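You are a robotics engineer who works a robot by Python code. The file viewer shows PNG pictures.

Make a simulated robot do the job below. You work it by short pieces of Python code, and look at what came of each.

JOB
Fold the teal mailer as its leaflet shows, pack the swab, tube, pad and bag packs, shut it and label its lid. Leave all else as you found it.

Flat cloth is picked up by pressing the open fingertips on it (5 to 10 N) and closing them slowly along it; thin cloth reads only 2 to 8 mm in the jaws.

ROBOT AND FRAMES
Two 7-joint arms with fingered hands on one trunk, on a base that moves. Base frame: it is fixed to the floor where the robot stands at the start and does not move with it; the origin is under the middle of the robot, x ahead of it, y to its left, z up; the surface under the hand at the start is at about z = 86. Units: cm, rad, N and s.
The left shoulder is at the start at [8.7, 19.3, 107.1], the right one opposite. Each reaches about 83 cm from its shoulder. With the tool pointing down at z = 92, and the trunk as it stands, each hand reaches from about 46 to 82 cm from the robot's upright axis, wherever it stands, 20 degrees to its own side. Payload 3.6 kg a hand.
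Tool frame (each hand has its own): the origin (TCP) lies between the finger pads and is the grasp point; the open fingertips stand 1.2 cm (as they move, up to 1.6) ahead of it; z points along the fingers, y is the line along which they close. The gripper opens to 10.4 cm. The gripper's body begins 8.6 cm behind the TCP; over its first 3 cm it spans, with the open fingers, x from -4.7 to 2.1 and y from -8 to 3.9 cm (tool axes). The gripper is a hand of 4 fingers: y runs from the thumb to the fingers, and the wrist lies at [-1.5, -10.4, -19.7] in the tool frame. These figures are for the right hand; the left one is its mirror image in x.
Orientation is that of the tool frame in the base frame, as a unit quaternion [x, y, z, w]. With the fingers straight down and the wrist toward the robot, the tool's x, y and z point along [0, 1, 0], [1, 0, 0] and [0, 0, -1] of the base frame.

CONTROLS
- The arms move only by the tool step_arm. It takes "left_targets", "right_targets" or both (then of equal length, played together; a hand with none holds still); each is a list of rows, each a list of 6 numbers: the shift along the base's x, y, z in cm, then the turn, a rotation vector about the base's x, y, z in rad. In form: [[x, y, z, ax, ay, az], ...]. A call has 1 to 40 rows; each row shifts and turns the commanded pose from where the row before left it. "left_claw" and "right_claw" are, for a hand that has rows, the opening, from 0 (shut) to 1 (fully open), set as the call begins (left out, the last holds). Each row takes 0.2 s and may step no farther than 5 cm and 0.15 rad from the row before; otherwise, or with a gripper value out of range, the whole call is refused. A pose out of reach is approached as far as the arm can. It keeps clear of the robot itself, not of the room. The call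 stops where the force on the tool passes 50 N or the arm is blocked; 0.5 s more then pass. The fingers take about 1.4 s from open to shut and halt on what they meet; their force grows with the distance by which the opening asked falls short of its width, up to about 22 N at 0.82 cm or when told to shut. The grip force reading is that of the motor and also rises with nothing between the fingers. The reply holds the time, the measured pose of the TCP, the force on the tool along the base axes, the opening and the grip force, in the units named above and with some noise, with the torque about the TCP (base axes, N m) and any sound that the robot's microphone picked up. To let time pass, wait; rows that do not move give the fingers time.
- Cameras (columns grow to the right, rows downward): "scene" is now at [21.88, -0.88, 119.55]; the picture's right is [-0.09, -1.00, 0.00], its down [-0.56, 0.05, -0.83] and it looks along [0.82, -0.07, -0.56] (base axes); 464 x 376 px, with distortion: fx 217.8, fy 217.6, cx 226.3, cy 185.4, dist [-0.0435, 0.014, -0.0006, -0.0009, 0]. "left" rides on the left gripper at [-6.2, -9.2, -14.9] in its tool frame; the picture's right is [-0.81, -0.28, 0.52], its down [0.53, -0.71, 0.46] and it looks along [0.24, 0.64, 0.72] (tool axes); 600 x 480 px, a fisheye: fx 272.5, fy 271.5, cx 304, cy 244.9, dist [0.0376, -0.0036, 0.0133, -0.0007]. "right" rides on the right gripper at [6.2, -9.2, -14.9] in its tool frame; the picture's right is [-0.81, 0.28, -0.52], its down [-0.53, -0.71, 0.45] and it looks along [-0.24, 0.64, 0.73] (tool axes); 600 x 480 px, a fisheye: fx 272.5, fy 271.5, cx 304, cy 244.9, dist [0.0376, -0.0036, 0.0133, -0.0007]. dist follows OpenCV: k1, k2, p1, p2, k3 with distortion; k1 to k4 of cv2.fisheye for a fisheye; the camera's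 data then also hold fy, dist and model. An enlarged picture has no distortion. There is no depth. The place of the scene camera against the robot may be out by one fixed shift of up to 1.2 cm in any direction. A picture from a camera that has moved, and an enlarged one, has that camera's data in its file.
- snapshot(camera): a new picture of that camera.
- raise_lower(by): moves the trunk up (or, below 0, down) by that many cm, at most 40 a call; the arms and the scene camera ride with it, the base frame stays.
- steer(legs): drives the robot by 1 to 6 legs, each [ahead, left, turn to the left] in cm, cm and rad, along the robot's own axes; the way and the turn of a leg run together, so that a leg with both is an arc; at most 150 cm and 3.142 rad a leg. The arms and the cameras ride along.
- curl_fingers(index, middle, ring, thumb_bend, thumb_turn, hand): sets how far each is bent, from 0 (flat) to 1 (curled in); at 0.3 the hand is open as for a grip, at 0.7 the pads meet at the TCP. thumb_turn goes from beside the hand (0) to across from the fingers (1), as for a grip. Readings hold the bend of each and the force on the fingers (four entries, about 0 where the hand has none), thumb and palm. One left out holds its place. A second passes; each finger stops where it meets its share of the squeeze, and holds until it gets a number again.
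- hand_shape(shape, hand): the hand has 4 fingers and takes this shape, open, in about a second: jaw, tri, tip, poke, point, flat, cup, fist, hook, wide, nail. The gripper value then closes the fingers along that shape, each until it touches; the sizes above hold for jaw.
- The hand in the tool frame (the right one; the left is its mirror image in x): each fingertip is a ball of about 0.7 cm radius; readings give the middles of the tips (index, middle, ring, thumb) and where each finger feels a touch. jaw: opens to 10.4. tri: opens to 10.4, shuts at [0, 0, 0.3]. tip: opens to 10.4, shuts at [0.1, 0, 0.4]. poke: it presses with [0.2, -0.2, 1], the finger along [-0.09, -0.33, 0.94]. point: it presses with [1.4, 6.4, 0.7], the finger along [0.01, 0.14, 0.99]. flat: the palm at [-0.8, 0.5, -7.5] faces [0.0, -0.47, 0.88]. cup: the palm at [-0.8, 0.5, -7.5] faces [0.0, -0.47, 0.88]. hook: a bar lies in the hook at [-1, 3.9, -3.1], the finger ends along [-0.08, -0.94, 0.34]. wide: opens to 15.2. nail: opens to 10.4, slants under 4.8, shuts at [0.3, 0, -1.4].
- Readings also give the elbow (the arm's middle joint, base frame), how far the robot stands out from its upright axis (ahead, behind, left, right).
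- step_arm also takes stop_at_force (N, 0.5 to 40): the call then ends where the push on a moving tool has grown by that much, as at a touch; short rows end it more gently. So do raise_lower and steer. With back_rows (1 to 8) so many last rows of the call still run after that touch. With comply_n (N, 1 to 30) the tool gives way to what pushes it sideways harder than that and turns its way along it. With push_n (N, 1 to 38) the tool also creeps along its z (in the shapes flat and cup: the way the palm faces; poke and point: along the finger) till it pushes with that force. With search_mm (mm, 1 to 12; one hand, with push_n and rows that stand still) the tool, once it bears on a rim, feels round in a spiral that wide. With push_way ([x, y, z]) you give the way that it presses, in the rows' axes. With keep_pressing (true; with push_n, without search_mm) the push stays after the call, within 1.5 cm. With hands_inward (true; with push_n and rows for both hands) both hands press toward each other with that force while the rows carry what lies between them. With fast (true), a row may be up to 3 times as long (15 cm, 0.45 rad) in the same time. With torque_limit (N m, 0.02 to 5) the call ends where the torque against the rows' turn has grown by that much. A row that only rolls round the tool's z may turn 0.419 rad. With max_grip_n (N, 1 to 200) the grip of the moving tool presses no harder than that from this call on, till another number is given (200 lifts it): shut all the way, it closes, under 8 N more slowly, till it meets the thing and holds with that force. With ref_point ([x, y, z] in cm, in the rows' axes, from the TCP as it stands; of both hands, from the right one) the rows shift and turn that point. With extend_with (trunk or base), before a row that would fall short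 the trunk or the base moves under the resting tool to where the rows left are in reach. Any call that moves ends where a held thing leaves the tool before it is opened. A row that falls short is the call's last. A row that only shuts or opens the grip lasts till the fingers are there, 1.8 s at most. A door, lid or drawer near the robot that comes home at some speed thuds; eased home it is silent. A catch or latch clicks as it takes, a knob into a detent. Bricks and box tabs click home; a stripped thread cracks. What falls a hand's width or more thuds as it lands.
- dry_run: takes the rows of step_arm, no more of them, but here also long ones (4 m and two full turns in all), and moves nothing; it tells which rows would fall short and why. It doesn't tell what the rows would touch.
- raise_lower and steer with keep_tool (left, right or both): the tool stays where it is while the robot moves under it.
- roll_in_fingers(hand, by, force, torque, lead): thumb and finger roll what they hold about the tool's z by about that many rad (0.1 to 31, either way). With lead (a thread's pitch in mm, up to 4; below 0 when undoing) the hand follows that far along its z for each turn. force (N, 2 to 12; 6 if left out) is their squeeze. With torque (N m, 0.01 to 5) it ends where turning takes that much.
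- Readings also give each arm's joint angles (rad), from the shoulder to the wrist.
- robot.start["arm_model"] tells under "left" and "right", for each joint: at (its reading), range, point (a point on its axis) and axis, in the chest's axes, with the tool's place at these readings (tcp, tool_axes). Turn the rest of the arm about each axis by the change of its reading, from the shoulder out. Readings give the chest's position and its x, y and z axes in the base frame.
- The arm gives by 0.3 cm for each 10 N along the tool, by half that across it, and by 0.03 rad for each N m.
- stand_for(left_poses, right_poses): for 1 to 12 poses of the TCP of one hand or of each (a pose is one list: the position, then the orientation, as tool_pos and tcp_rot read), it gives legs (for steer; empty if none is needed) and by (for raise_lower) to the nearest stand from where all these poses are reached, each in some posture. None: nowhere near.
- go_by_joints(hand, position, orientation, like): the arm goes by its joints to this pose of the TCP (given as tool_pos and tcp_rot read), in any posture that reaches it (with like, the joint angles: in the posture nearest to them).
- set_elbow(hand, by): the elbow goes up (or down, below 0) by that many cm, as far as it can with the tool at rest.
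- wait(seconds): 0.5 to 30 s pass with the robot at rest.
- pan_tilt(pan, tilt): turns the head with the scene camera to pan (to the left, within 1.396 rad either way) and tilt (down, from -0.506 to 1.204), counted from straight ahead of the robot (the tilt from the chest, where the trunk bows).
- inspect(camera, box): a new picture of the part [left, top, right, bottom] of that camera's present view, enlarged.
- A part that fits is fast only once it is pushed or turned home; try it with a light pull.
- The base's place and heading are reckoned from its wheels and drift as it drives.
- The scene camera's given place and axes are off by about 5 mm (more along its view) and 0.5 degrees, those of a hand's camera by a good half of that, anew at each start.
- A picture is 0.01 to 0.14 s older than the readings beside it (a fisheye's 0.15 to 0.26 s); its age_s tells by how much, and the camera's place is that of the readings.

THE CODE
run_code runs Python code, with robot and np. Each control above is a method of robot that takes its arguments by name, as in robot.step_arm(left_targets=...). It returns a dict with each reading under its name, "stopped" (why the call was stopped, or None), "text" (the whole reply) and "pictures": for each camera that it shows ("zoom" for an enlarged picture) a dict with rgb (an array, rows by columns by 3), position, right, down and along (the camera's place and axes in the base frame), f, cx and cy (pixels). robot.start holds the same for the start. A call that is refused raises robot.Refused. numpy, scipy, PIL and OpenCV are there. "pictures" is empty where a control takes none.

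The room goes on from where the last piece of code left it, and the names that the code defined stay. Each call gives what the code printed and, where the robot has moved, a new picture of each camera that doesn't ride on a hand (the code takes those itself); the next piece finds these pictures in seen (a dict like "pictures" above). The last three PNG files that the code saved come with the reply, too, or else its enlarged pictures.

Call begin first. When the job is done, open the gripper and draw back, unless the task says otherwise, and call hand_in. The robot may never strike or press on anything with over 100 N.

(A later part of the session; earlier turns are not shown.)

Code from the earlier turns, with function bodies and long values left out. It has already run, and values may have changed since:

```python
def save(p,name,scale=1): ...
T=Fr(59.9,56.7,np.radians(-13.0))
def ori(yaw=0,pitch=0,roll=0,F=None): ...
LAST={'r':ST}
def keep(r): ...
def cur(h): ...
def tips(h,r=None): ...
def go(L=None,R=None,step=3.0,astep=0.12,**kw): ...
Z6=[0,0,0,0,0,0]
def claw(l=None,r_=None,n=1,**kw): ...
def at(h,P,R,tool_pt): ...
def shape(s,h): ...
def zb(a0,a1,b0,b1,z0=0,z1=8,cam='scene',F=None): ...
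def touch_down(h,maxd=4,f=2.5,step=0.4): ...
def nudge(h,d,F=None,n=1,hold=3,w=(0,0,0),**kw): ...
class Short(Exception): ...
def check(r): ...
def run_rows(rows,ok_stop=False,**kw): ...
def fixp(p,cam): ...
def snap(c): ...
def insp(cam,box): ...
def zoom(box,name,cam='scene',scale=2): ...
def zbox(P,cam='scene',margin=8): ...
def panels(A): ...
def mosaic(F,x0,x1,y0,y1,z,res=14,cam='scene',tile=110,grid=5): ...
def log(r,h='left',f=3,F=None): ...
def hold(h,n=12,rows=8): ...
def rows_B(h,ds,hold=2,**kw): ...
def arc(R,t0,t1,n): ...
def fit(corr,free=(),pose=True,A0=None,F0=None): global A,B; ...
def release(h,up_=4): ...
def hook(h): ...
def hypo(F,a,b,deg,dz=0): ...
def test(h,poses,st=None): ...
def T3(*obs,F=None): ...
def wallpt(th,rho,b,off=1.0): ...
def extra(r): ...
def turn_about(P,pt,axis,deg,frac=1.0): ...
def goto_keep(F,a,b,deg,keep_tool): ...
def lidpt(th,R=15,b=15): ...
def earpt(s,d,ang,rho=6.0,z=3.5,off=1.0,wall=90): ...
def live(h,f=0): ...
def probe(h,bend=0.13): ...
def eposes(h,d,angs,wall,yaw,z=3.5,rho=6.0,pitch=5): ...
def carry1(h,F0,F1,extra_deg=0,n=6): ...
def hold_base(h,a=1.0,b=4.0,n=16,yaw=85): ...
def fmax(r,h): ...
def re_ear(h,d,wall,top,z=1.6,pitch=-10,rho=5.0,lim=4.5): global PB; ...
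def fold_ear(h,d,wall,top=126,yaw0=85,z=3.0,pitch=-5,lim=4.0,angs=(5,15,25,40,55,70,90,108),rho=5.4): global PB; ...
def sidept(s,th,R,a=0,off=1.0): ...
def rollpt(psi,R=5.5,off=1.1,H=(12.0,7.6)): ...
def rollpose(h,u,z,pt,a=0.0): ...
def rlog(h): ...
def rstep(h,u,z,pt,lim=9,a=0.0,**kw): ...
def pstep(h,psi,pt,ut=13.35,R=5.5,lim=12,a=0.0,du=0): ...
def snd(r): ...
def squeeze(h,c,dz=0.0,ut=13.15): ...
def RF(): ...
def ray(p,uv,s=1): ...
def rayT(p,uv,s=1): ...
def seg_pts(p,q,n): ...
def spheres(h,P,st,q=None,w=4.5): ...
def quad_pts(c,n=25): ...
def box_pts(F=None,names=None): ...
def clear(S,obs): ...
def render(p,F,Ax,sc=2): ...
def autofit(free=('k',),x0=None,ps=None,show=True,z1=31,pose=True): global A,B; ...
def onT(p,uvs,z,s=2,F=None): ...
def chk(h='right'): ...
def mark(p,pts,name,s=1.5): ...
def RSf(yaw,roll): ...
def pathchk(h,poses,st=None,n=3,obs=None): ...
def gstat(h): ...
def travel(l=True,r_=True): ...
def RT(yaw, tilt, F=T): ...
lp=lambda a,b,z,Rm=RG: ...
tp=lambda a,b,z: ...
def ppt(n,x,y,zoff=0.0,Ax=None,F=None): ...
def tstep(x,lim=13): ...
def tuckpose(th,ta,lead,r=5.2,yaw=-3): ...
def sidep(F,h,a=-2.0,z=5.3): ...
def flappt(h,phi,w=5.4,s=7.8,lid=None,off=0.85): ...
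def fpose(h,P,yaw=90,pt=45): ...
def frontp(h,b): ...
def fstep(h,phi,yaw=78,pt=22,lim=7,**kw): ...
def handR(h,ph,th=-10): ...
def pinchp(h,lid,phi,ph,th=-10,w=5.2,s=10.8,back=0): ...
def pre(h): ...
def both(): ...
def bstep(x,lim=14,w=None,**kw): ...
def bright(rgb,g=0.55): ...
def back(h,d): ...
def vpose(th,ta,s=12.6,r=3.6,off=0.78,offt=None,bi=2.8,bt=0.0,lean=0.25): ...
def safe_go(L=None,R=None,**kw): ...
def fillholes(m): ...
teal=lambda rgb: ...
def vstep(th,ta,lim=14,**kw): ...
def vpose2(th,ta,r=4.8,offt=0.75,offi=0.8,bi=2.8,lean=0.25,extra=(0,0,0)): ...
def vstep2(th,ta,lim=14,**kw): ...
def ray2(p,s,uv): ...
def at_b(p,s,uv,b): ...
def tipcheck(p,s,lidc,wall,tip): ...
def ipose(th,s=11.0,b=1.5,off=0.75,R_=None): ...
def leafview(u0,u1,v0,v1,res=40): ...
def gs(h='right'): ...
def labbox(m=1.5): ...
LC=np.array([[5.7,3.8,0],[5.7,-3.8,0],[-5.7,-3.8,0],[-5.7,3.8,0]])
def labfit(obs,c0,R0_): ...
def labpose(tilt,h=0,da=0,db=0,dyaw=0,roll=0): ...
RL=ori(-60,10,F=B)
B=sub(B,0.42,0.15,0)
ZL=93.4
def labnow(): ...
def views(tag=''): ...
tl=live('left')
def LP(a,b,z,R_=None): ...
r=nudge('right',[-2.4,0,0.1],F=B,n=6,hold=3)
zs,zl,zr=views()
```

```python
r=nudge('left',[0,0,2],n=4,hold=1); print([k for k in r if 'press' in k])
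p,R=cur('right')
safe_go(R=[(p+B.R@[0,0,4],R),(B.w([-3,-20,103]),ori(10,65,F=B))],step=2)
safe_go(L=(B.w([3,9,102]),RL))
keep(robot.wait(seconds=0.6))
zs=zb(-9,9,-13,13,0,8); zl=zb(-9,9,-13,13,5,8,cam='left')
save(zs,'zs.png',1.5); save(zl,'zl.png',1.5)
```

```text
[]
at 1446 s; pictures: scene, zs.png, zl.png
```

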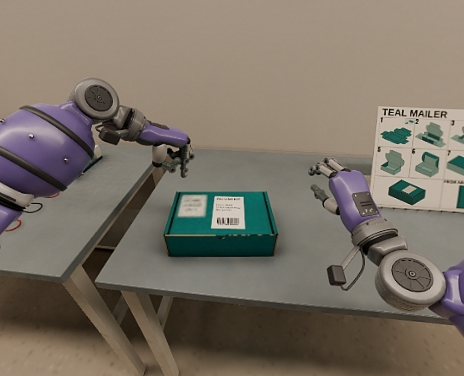

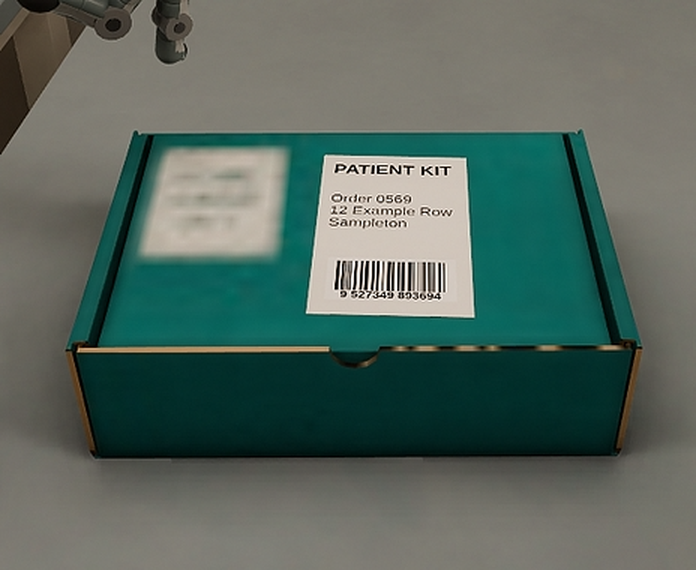

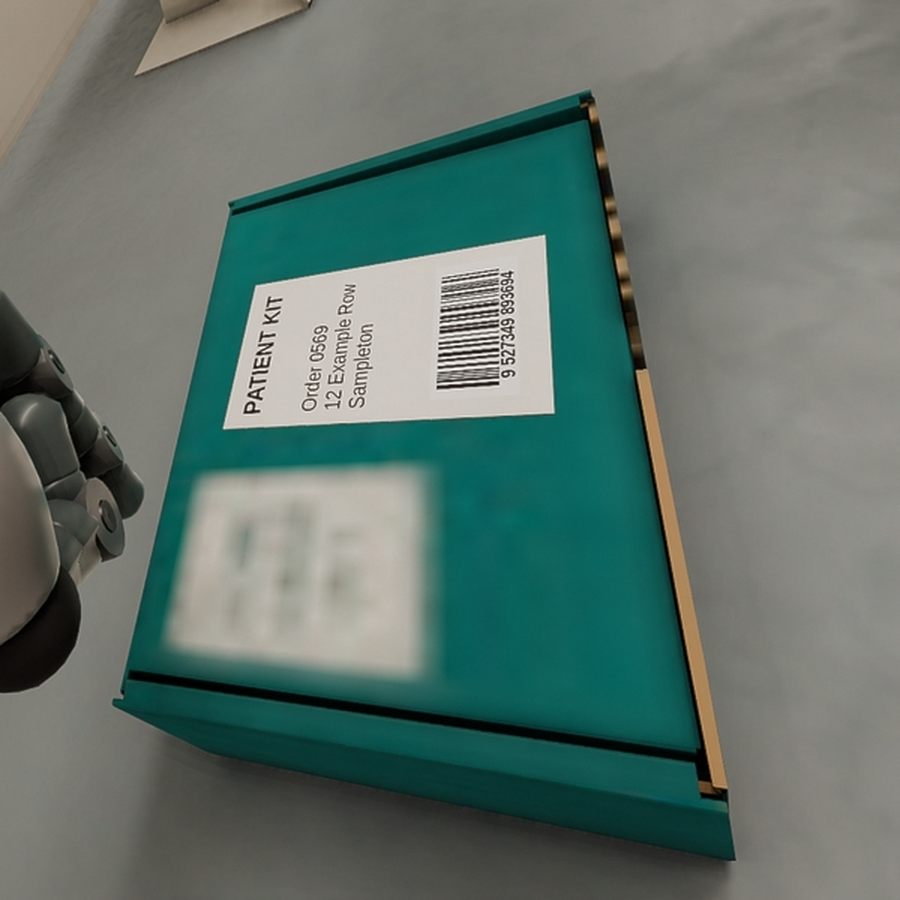

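```python
Q={}
for nm,a,b in [('topFR',(641,346),(592,91)),('topRR',(581,130),(229,203)),('topRL',(135,130),(113,701)),('botFL',(92,457),(735,860)),('notchL',(330,347),(643,370)),
               ('FL',(324,155),(224,429)),('FR',(466,157),(256,285)),('NR',(474,317),(545,235)),('NL',(306,314),(554,414))]:
    print(nm,end=' '); Q[nm]=T3((zs,1.5,a),(zl,1.5,b))
L4=np.array([Q[k] for k in('FL','FR','NR','NL')]); cc=np.array([(Q['topFR'][0]+Q['topRR'][0])/2,(Q['topRR'][1]+Q['topRL'][1])/2])
d=L4[:2].mean(0)-L4[2:].mean(0); e=Q['topRR']-Q['topFR']
print('label centre rel box',L4.mean(0)[:2]-cc,'yaw',np.degrees(np.arctan2(d[1],d[0])),'box yaw',np.degrees(np.arctan2(e[1],e[0])),'slope',np.degrees(np.arctan2(d[2],d[0])))
```

```text
topFR [ -8.06 -12.69  93.23] [0.09, 0.09]
topRR [  8.3  -12.7   93.17] [0.03, 0.03]
topRL [ 8.51 12.5  93.05] [0.03, 0.03]
botFL [-8.   12.52 85.76] [0.08, 0.08]
notchL [-7.98  0.99 93.14] [0.13, 0.13]
FL [ 6.    1.71 93.17] [0.01, 0.01]
FR [ 5.68 -6.02 93.26] [0.0, 0.0]
NR [-5.9  -5.57 92.91] [0.04, 0.04]
NL [-5.59  2.12 92.81] [0.05, 0.05]
label centre rel box [-0.08 -1.84] yaw -2.138374890147707 box yaw -0.023606517677880627 slope 1.7487099377513584
at 1446 s; pictures: none, as the robot has not moved
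```

```python
RL=ori(-55,19,F=B)
def dab(a,b,n=6,rows=9):
    zs_=93.3+0.028*(a-5.7)+0.75
    go(L=at('left',B.w([a,b,zs_+1.2]),RL,[0.15,0.07,0.28]),step=1.2)
    r=touch_down('left',maxd=2.4,f=1.5,step=0.3); t0=B.l(tips('left')[0])
    r=keep(robot.step_arm(left_targets=[Z6]*rows,push_n=n,push_way=[0,0,-1]))
    print('touch',t0,'pressed',B.l(tips('left')[0]),'ff',r['left_finger forces'][0],'F',(B.R.T@np.array(r['left_wrist_force'])).round(1),r['stopped'],snd(r))
    r=nudge('left',[0,0,1.8],n=3,hold=0)
safe_go(L=at('left',B.w([4.2,-2,97]),RL,[0.15,0.07,0.28]),step=1.5)
for a,b in [(4.2,-2.1),(4.3,0.4),(4.1,-4.6),(2,-2),(0,-1.9)]: dab(a,b)
zs=zb(-9,9,-13,13,0,8); save(zs,'zs.png',1.5)
```

```text
touch [ 4.14 -2.07 94.25] pressed [ 4.14 -2.07 94.21] ff 5.6 F [-1.5  0.4  5.9] None []
touch [ 4.35  0.28 93.99] pressed [ 4.36  0.27 93.96] ff 5.8 F [-0.9 -0.1  5.4] None []
touch [ 4.09 -4.8  94.3 ] pressed [ 4.18 -4.58 94.04] ff 7.0 F [1.2 0.9 6.4] None []
touch [ 1.95 -2.17 94.2 ] pressed [ 1.96 -2.   94.1 ] ff 5.8 F [-1.1  0.7  5.8] None []
touch [ 0.02 -1.93 93.94] pressed [ 0.08 -2.05 94.07] ff 6.6 F [-2.3  2.1  6.3] None []
at 1476 s; pictures: scene, zs.png
```

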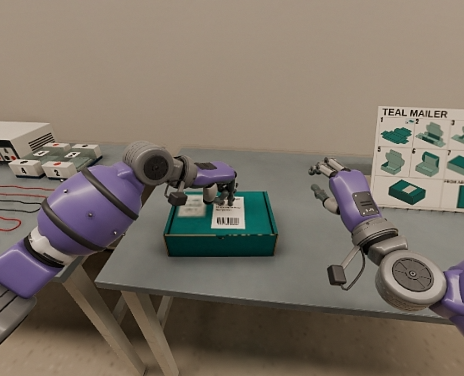

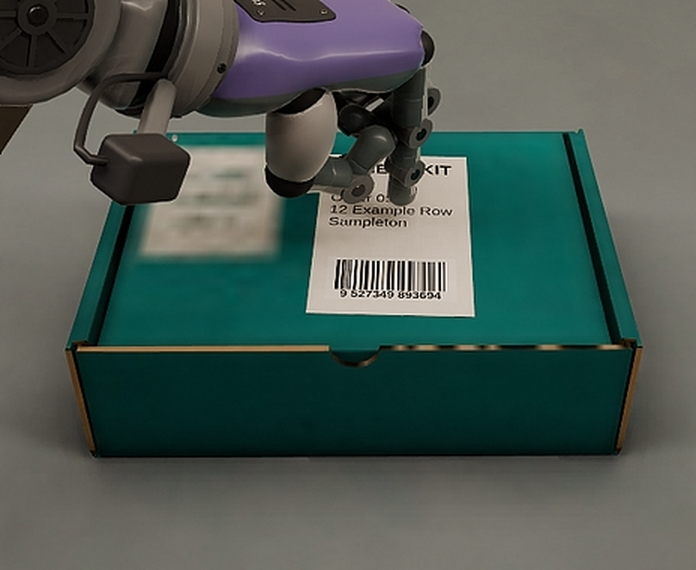

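```python
for a,b in [(0.1,0.7),(-0.1,-4.5),(-2.2,-1.8),(-4.4,-4.3),(-4.3,-1.7),(-4.2,0.8)]: dab(a,b)
zs=zb(-9,9,-13,13,0,8); save(zs,'zs.png',1.5)
```

```text
touch [-0.21  0.88 94.  ] pressed [-0.07  0.65 93.98] ff 6.0 F [-0.6  1.1  6.2] None []
touch [-0.18 -4.57 94.04] pressed [-0.08 -4.52 93.93] ff 5.4 F [-0.1  1.   5.4] None []
touch [-2.17 -1.88 93.99] pressed [-2.22 -1.91 93.92] ff 6.7 F [-1.1 -0.3  7.2] None []
touch [-4.31 -4.32 93.92] pressed [-4.42 -4.19 93.87] ff 5.3 F [1.  0.  5.5] None []
touch [-4.45 -1.58 94.  ] pressed [-4.51 -1.62 93.85] ff 5.2 F [ 0.7 -0.   5.1] None []
touch [-4.26  0.77 94.  ] pressed [-4.3   0.84 93.74] ff 5.7 F [ 0.4 -1.   5.5] None []
at 1512 s; pictures: scene, zs.png
```

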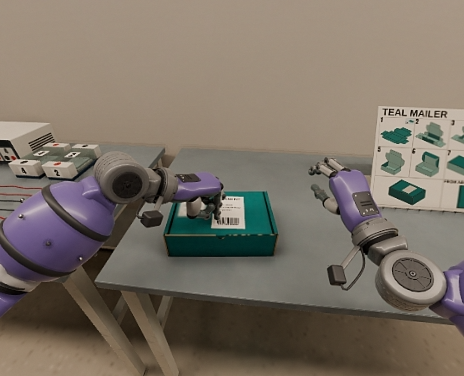

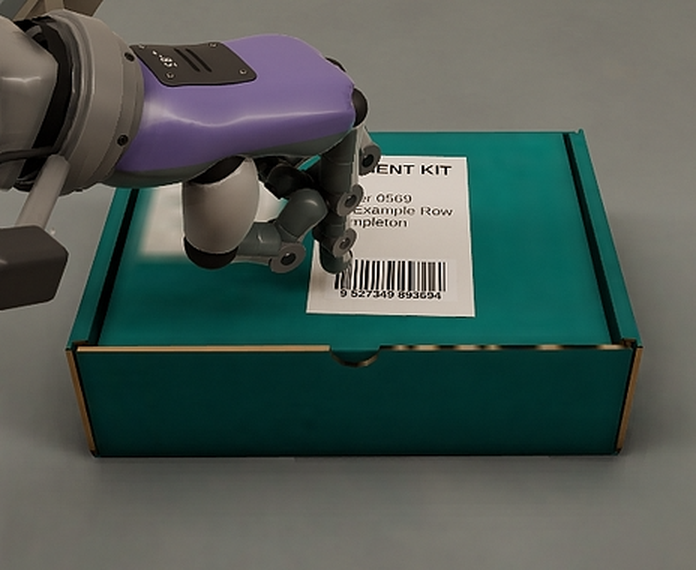

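```python
dab(0,-1.9,n=11,rows=14)
go(L=at('left',B.w([-2.5,-2.6,95.1]),RL,[0.15,0.07,0.28]),step=1.2)
r=touch_down('left',maxd=2.4,f=1.0,step=0.3)
r=keep(robot.step_arm(left_targets=[Z6]*4,push_n=2,push_way=[0,0,-1])); t0=B.l(tips('left')[0])
d=B.R@np.array([0,-0.2,0])
for i in range(2):
    r=keep(robot.step_arm(left_targets=[[float(d[0]),float(d[1]),0,0,0,0]]*3+[Z6],push_n=2,push_way=[0,0,-1]))
    print(B.l(tips('left')[0])-t0,(B.R.T@np.array(r['left_wrist_force'])).round(1),r['left_finger forces'][0])
nudge('left',[0,0,2],n=3,hold=0)
safe_go(L=(B.w([3,9,102]),ori(-60,10,F=B))); keep(robot.wait(seconds=0.8))
zs2=zb(-9,9,-13,13,0,8); zl2=zb(-9,9,-13,13,5,8,cam='left')
save(zs2,'zs.png',1.5); save(zl2,'zl.png',1.5)
```

```text
touch [-0.07 -1.78 94.01] pressed [ 0.04 -1.84 94.12] ff 9.5 F [-1.5  1.8  9.9] None []
[-0.07 -0.51 -0.16] [0.3 0.9 2.6] 2.5
[-0.11 -1.12 -0.18] [0.  0.6 1.3] 1.0
at 1528 s; pictures: scene, zs.png, zl.png
```

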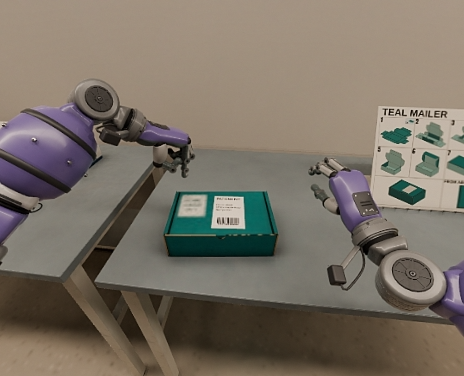

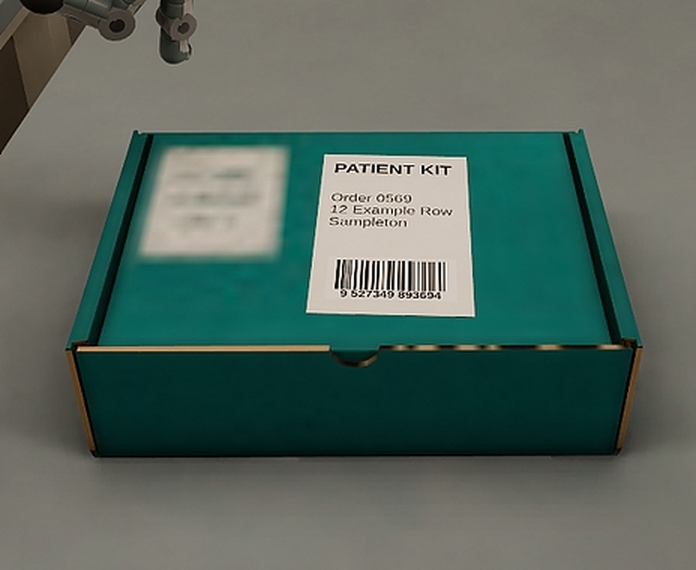

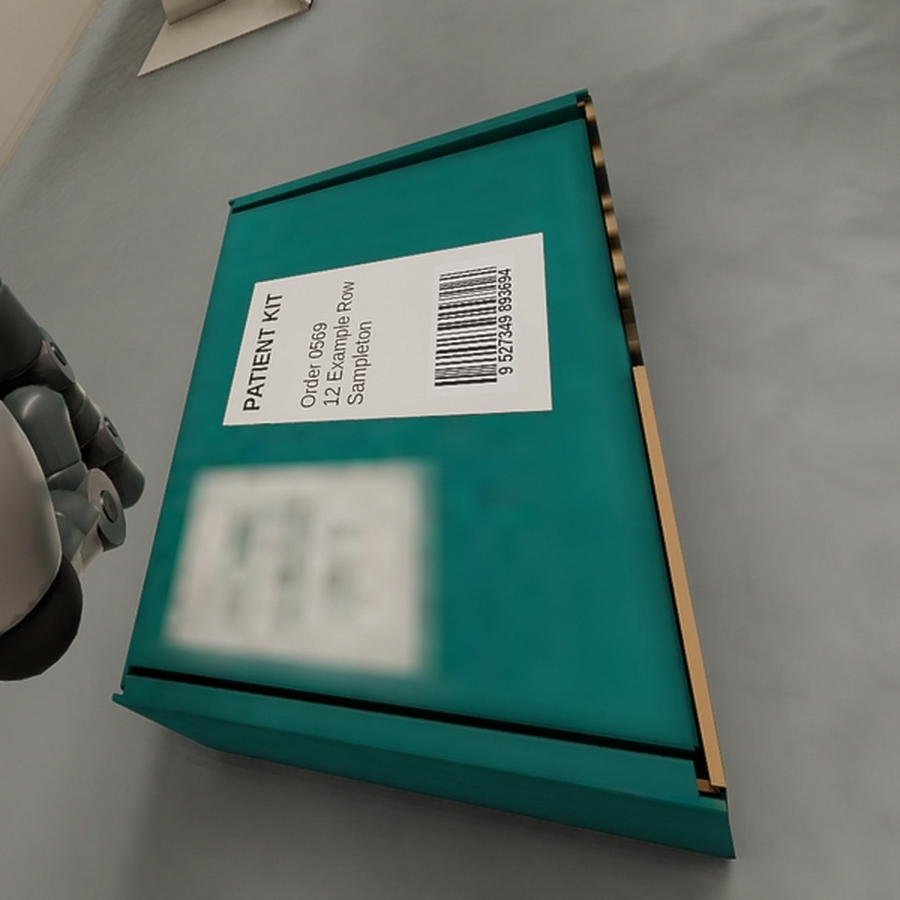

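```python
R_=RF()
safe_go(L=[(B.w([-5,18,107]),ori(-60,5,F=B)),(R_.w([35,32,106]),ori(-60,0,F=R_))],R=[(B.w([-6,-28,105]),ori(35,25,F=B)),(R_.w([35,-32,106]),ori(60,0,F=R_))])
shape('jaw','left'); shape('jaw','right'); r=claw(l=1.0,r_=1.0,n=4,max_grip_n=200)
r=keep(robot.wait(seconds=8)); print(r['left_width'],r['right_width'],snd(r))
zs=zb(-9,9,-13,13,0,8); save(zs,'zs.png',1.5)
keep(robot.pan_tilt(pan=-0.55,tilt=0.5)); p=snap('scene'); save(p,'s.png',2)
zq=zbox(T.w([[a,b,z] for a in(17,47) for b in(-69,-117) for z in(86,112)])); save(zq,'zq.png',2)
```

```text
9.69 9.65 []
at 1546 s; pictures: scene, zs.png, s.png, zq.png
```

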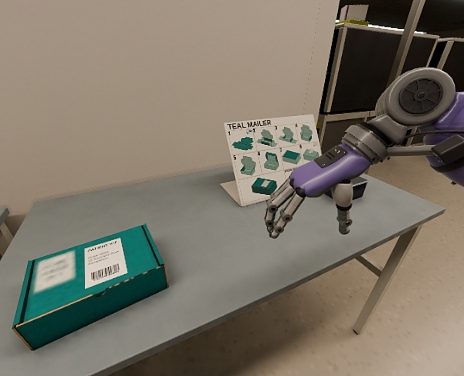

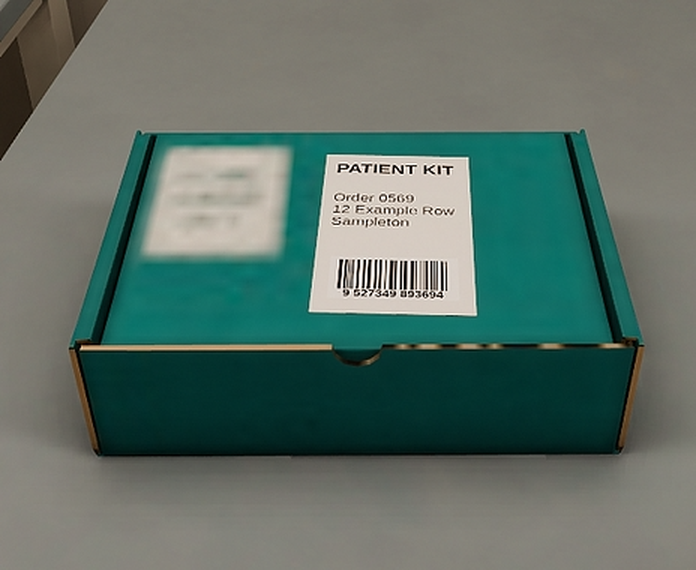

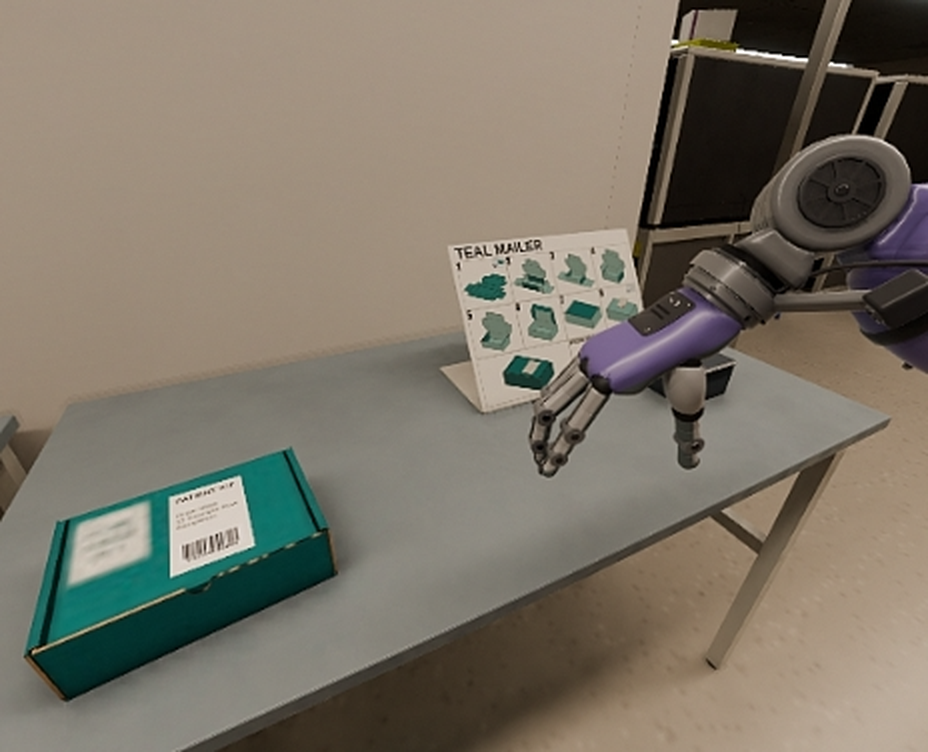

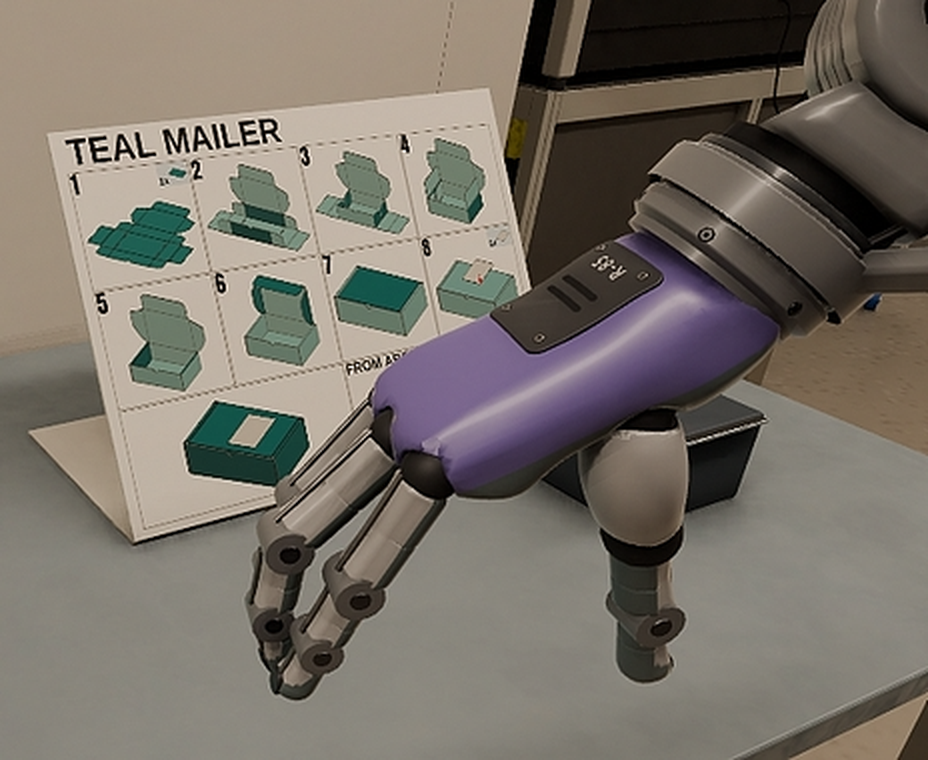

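Request:
hand_in()

```text
Handed in.
```

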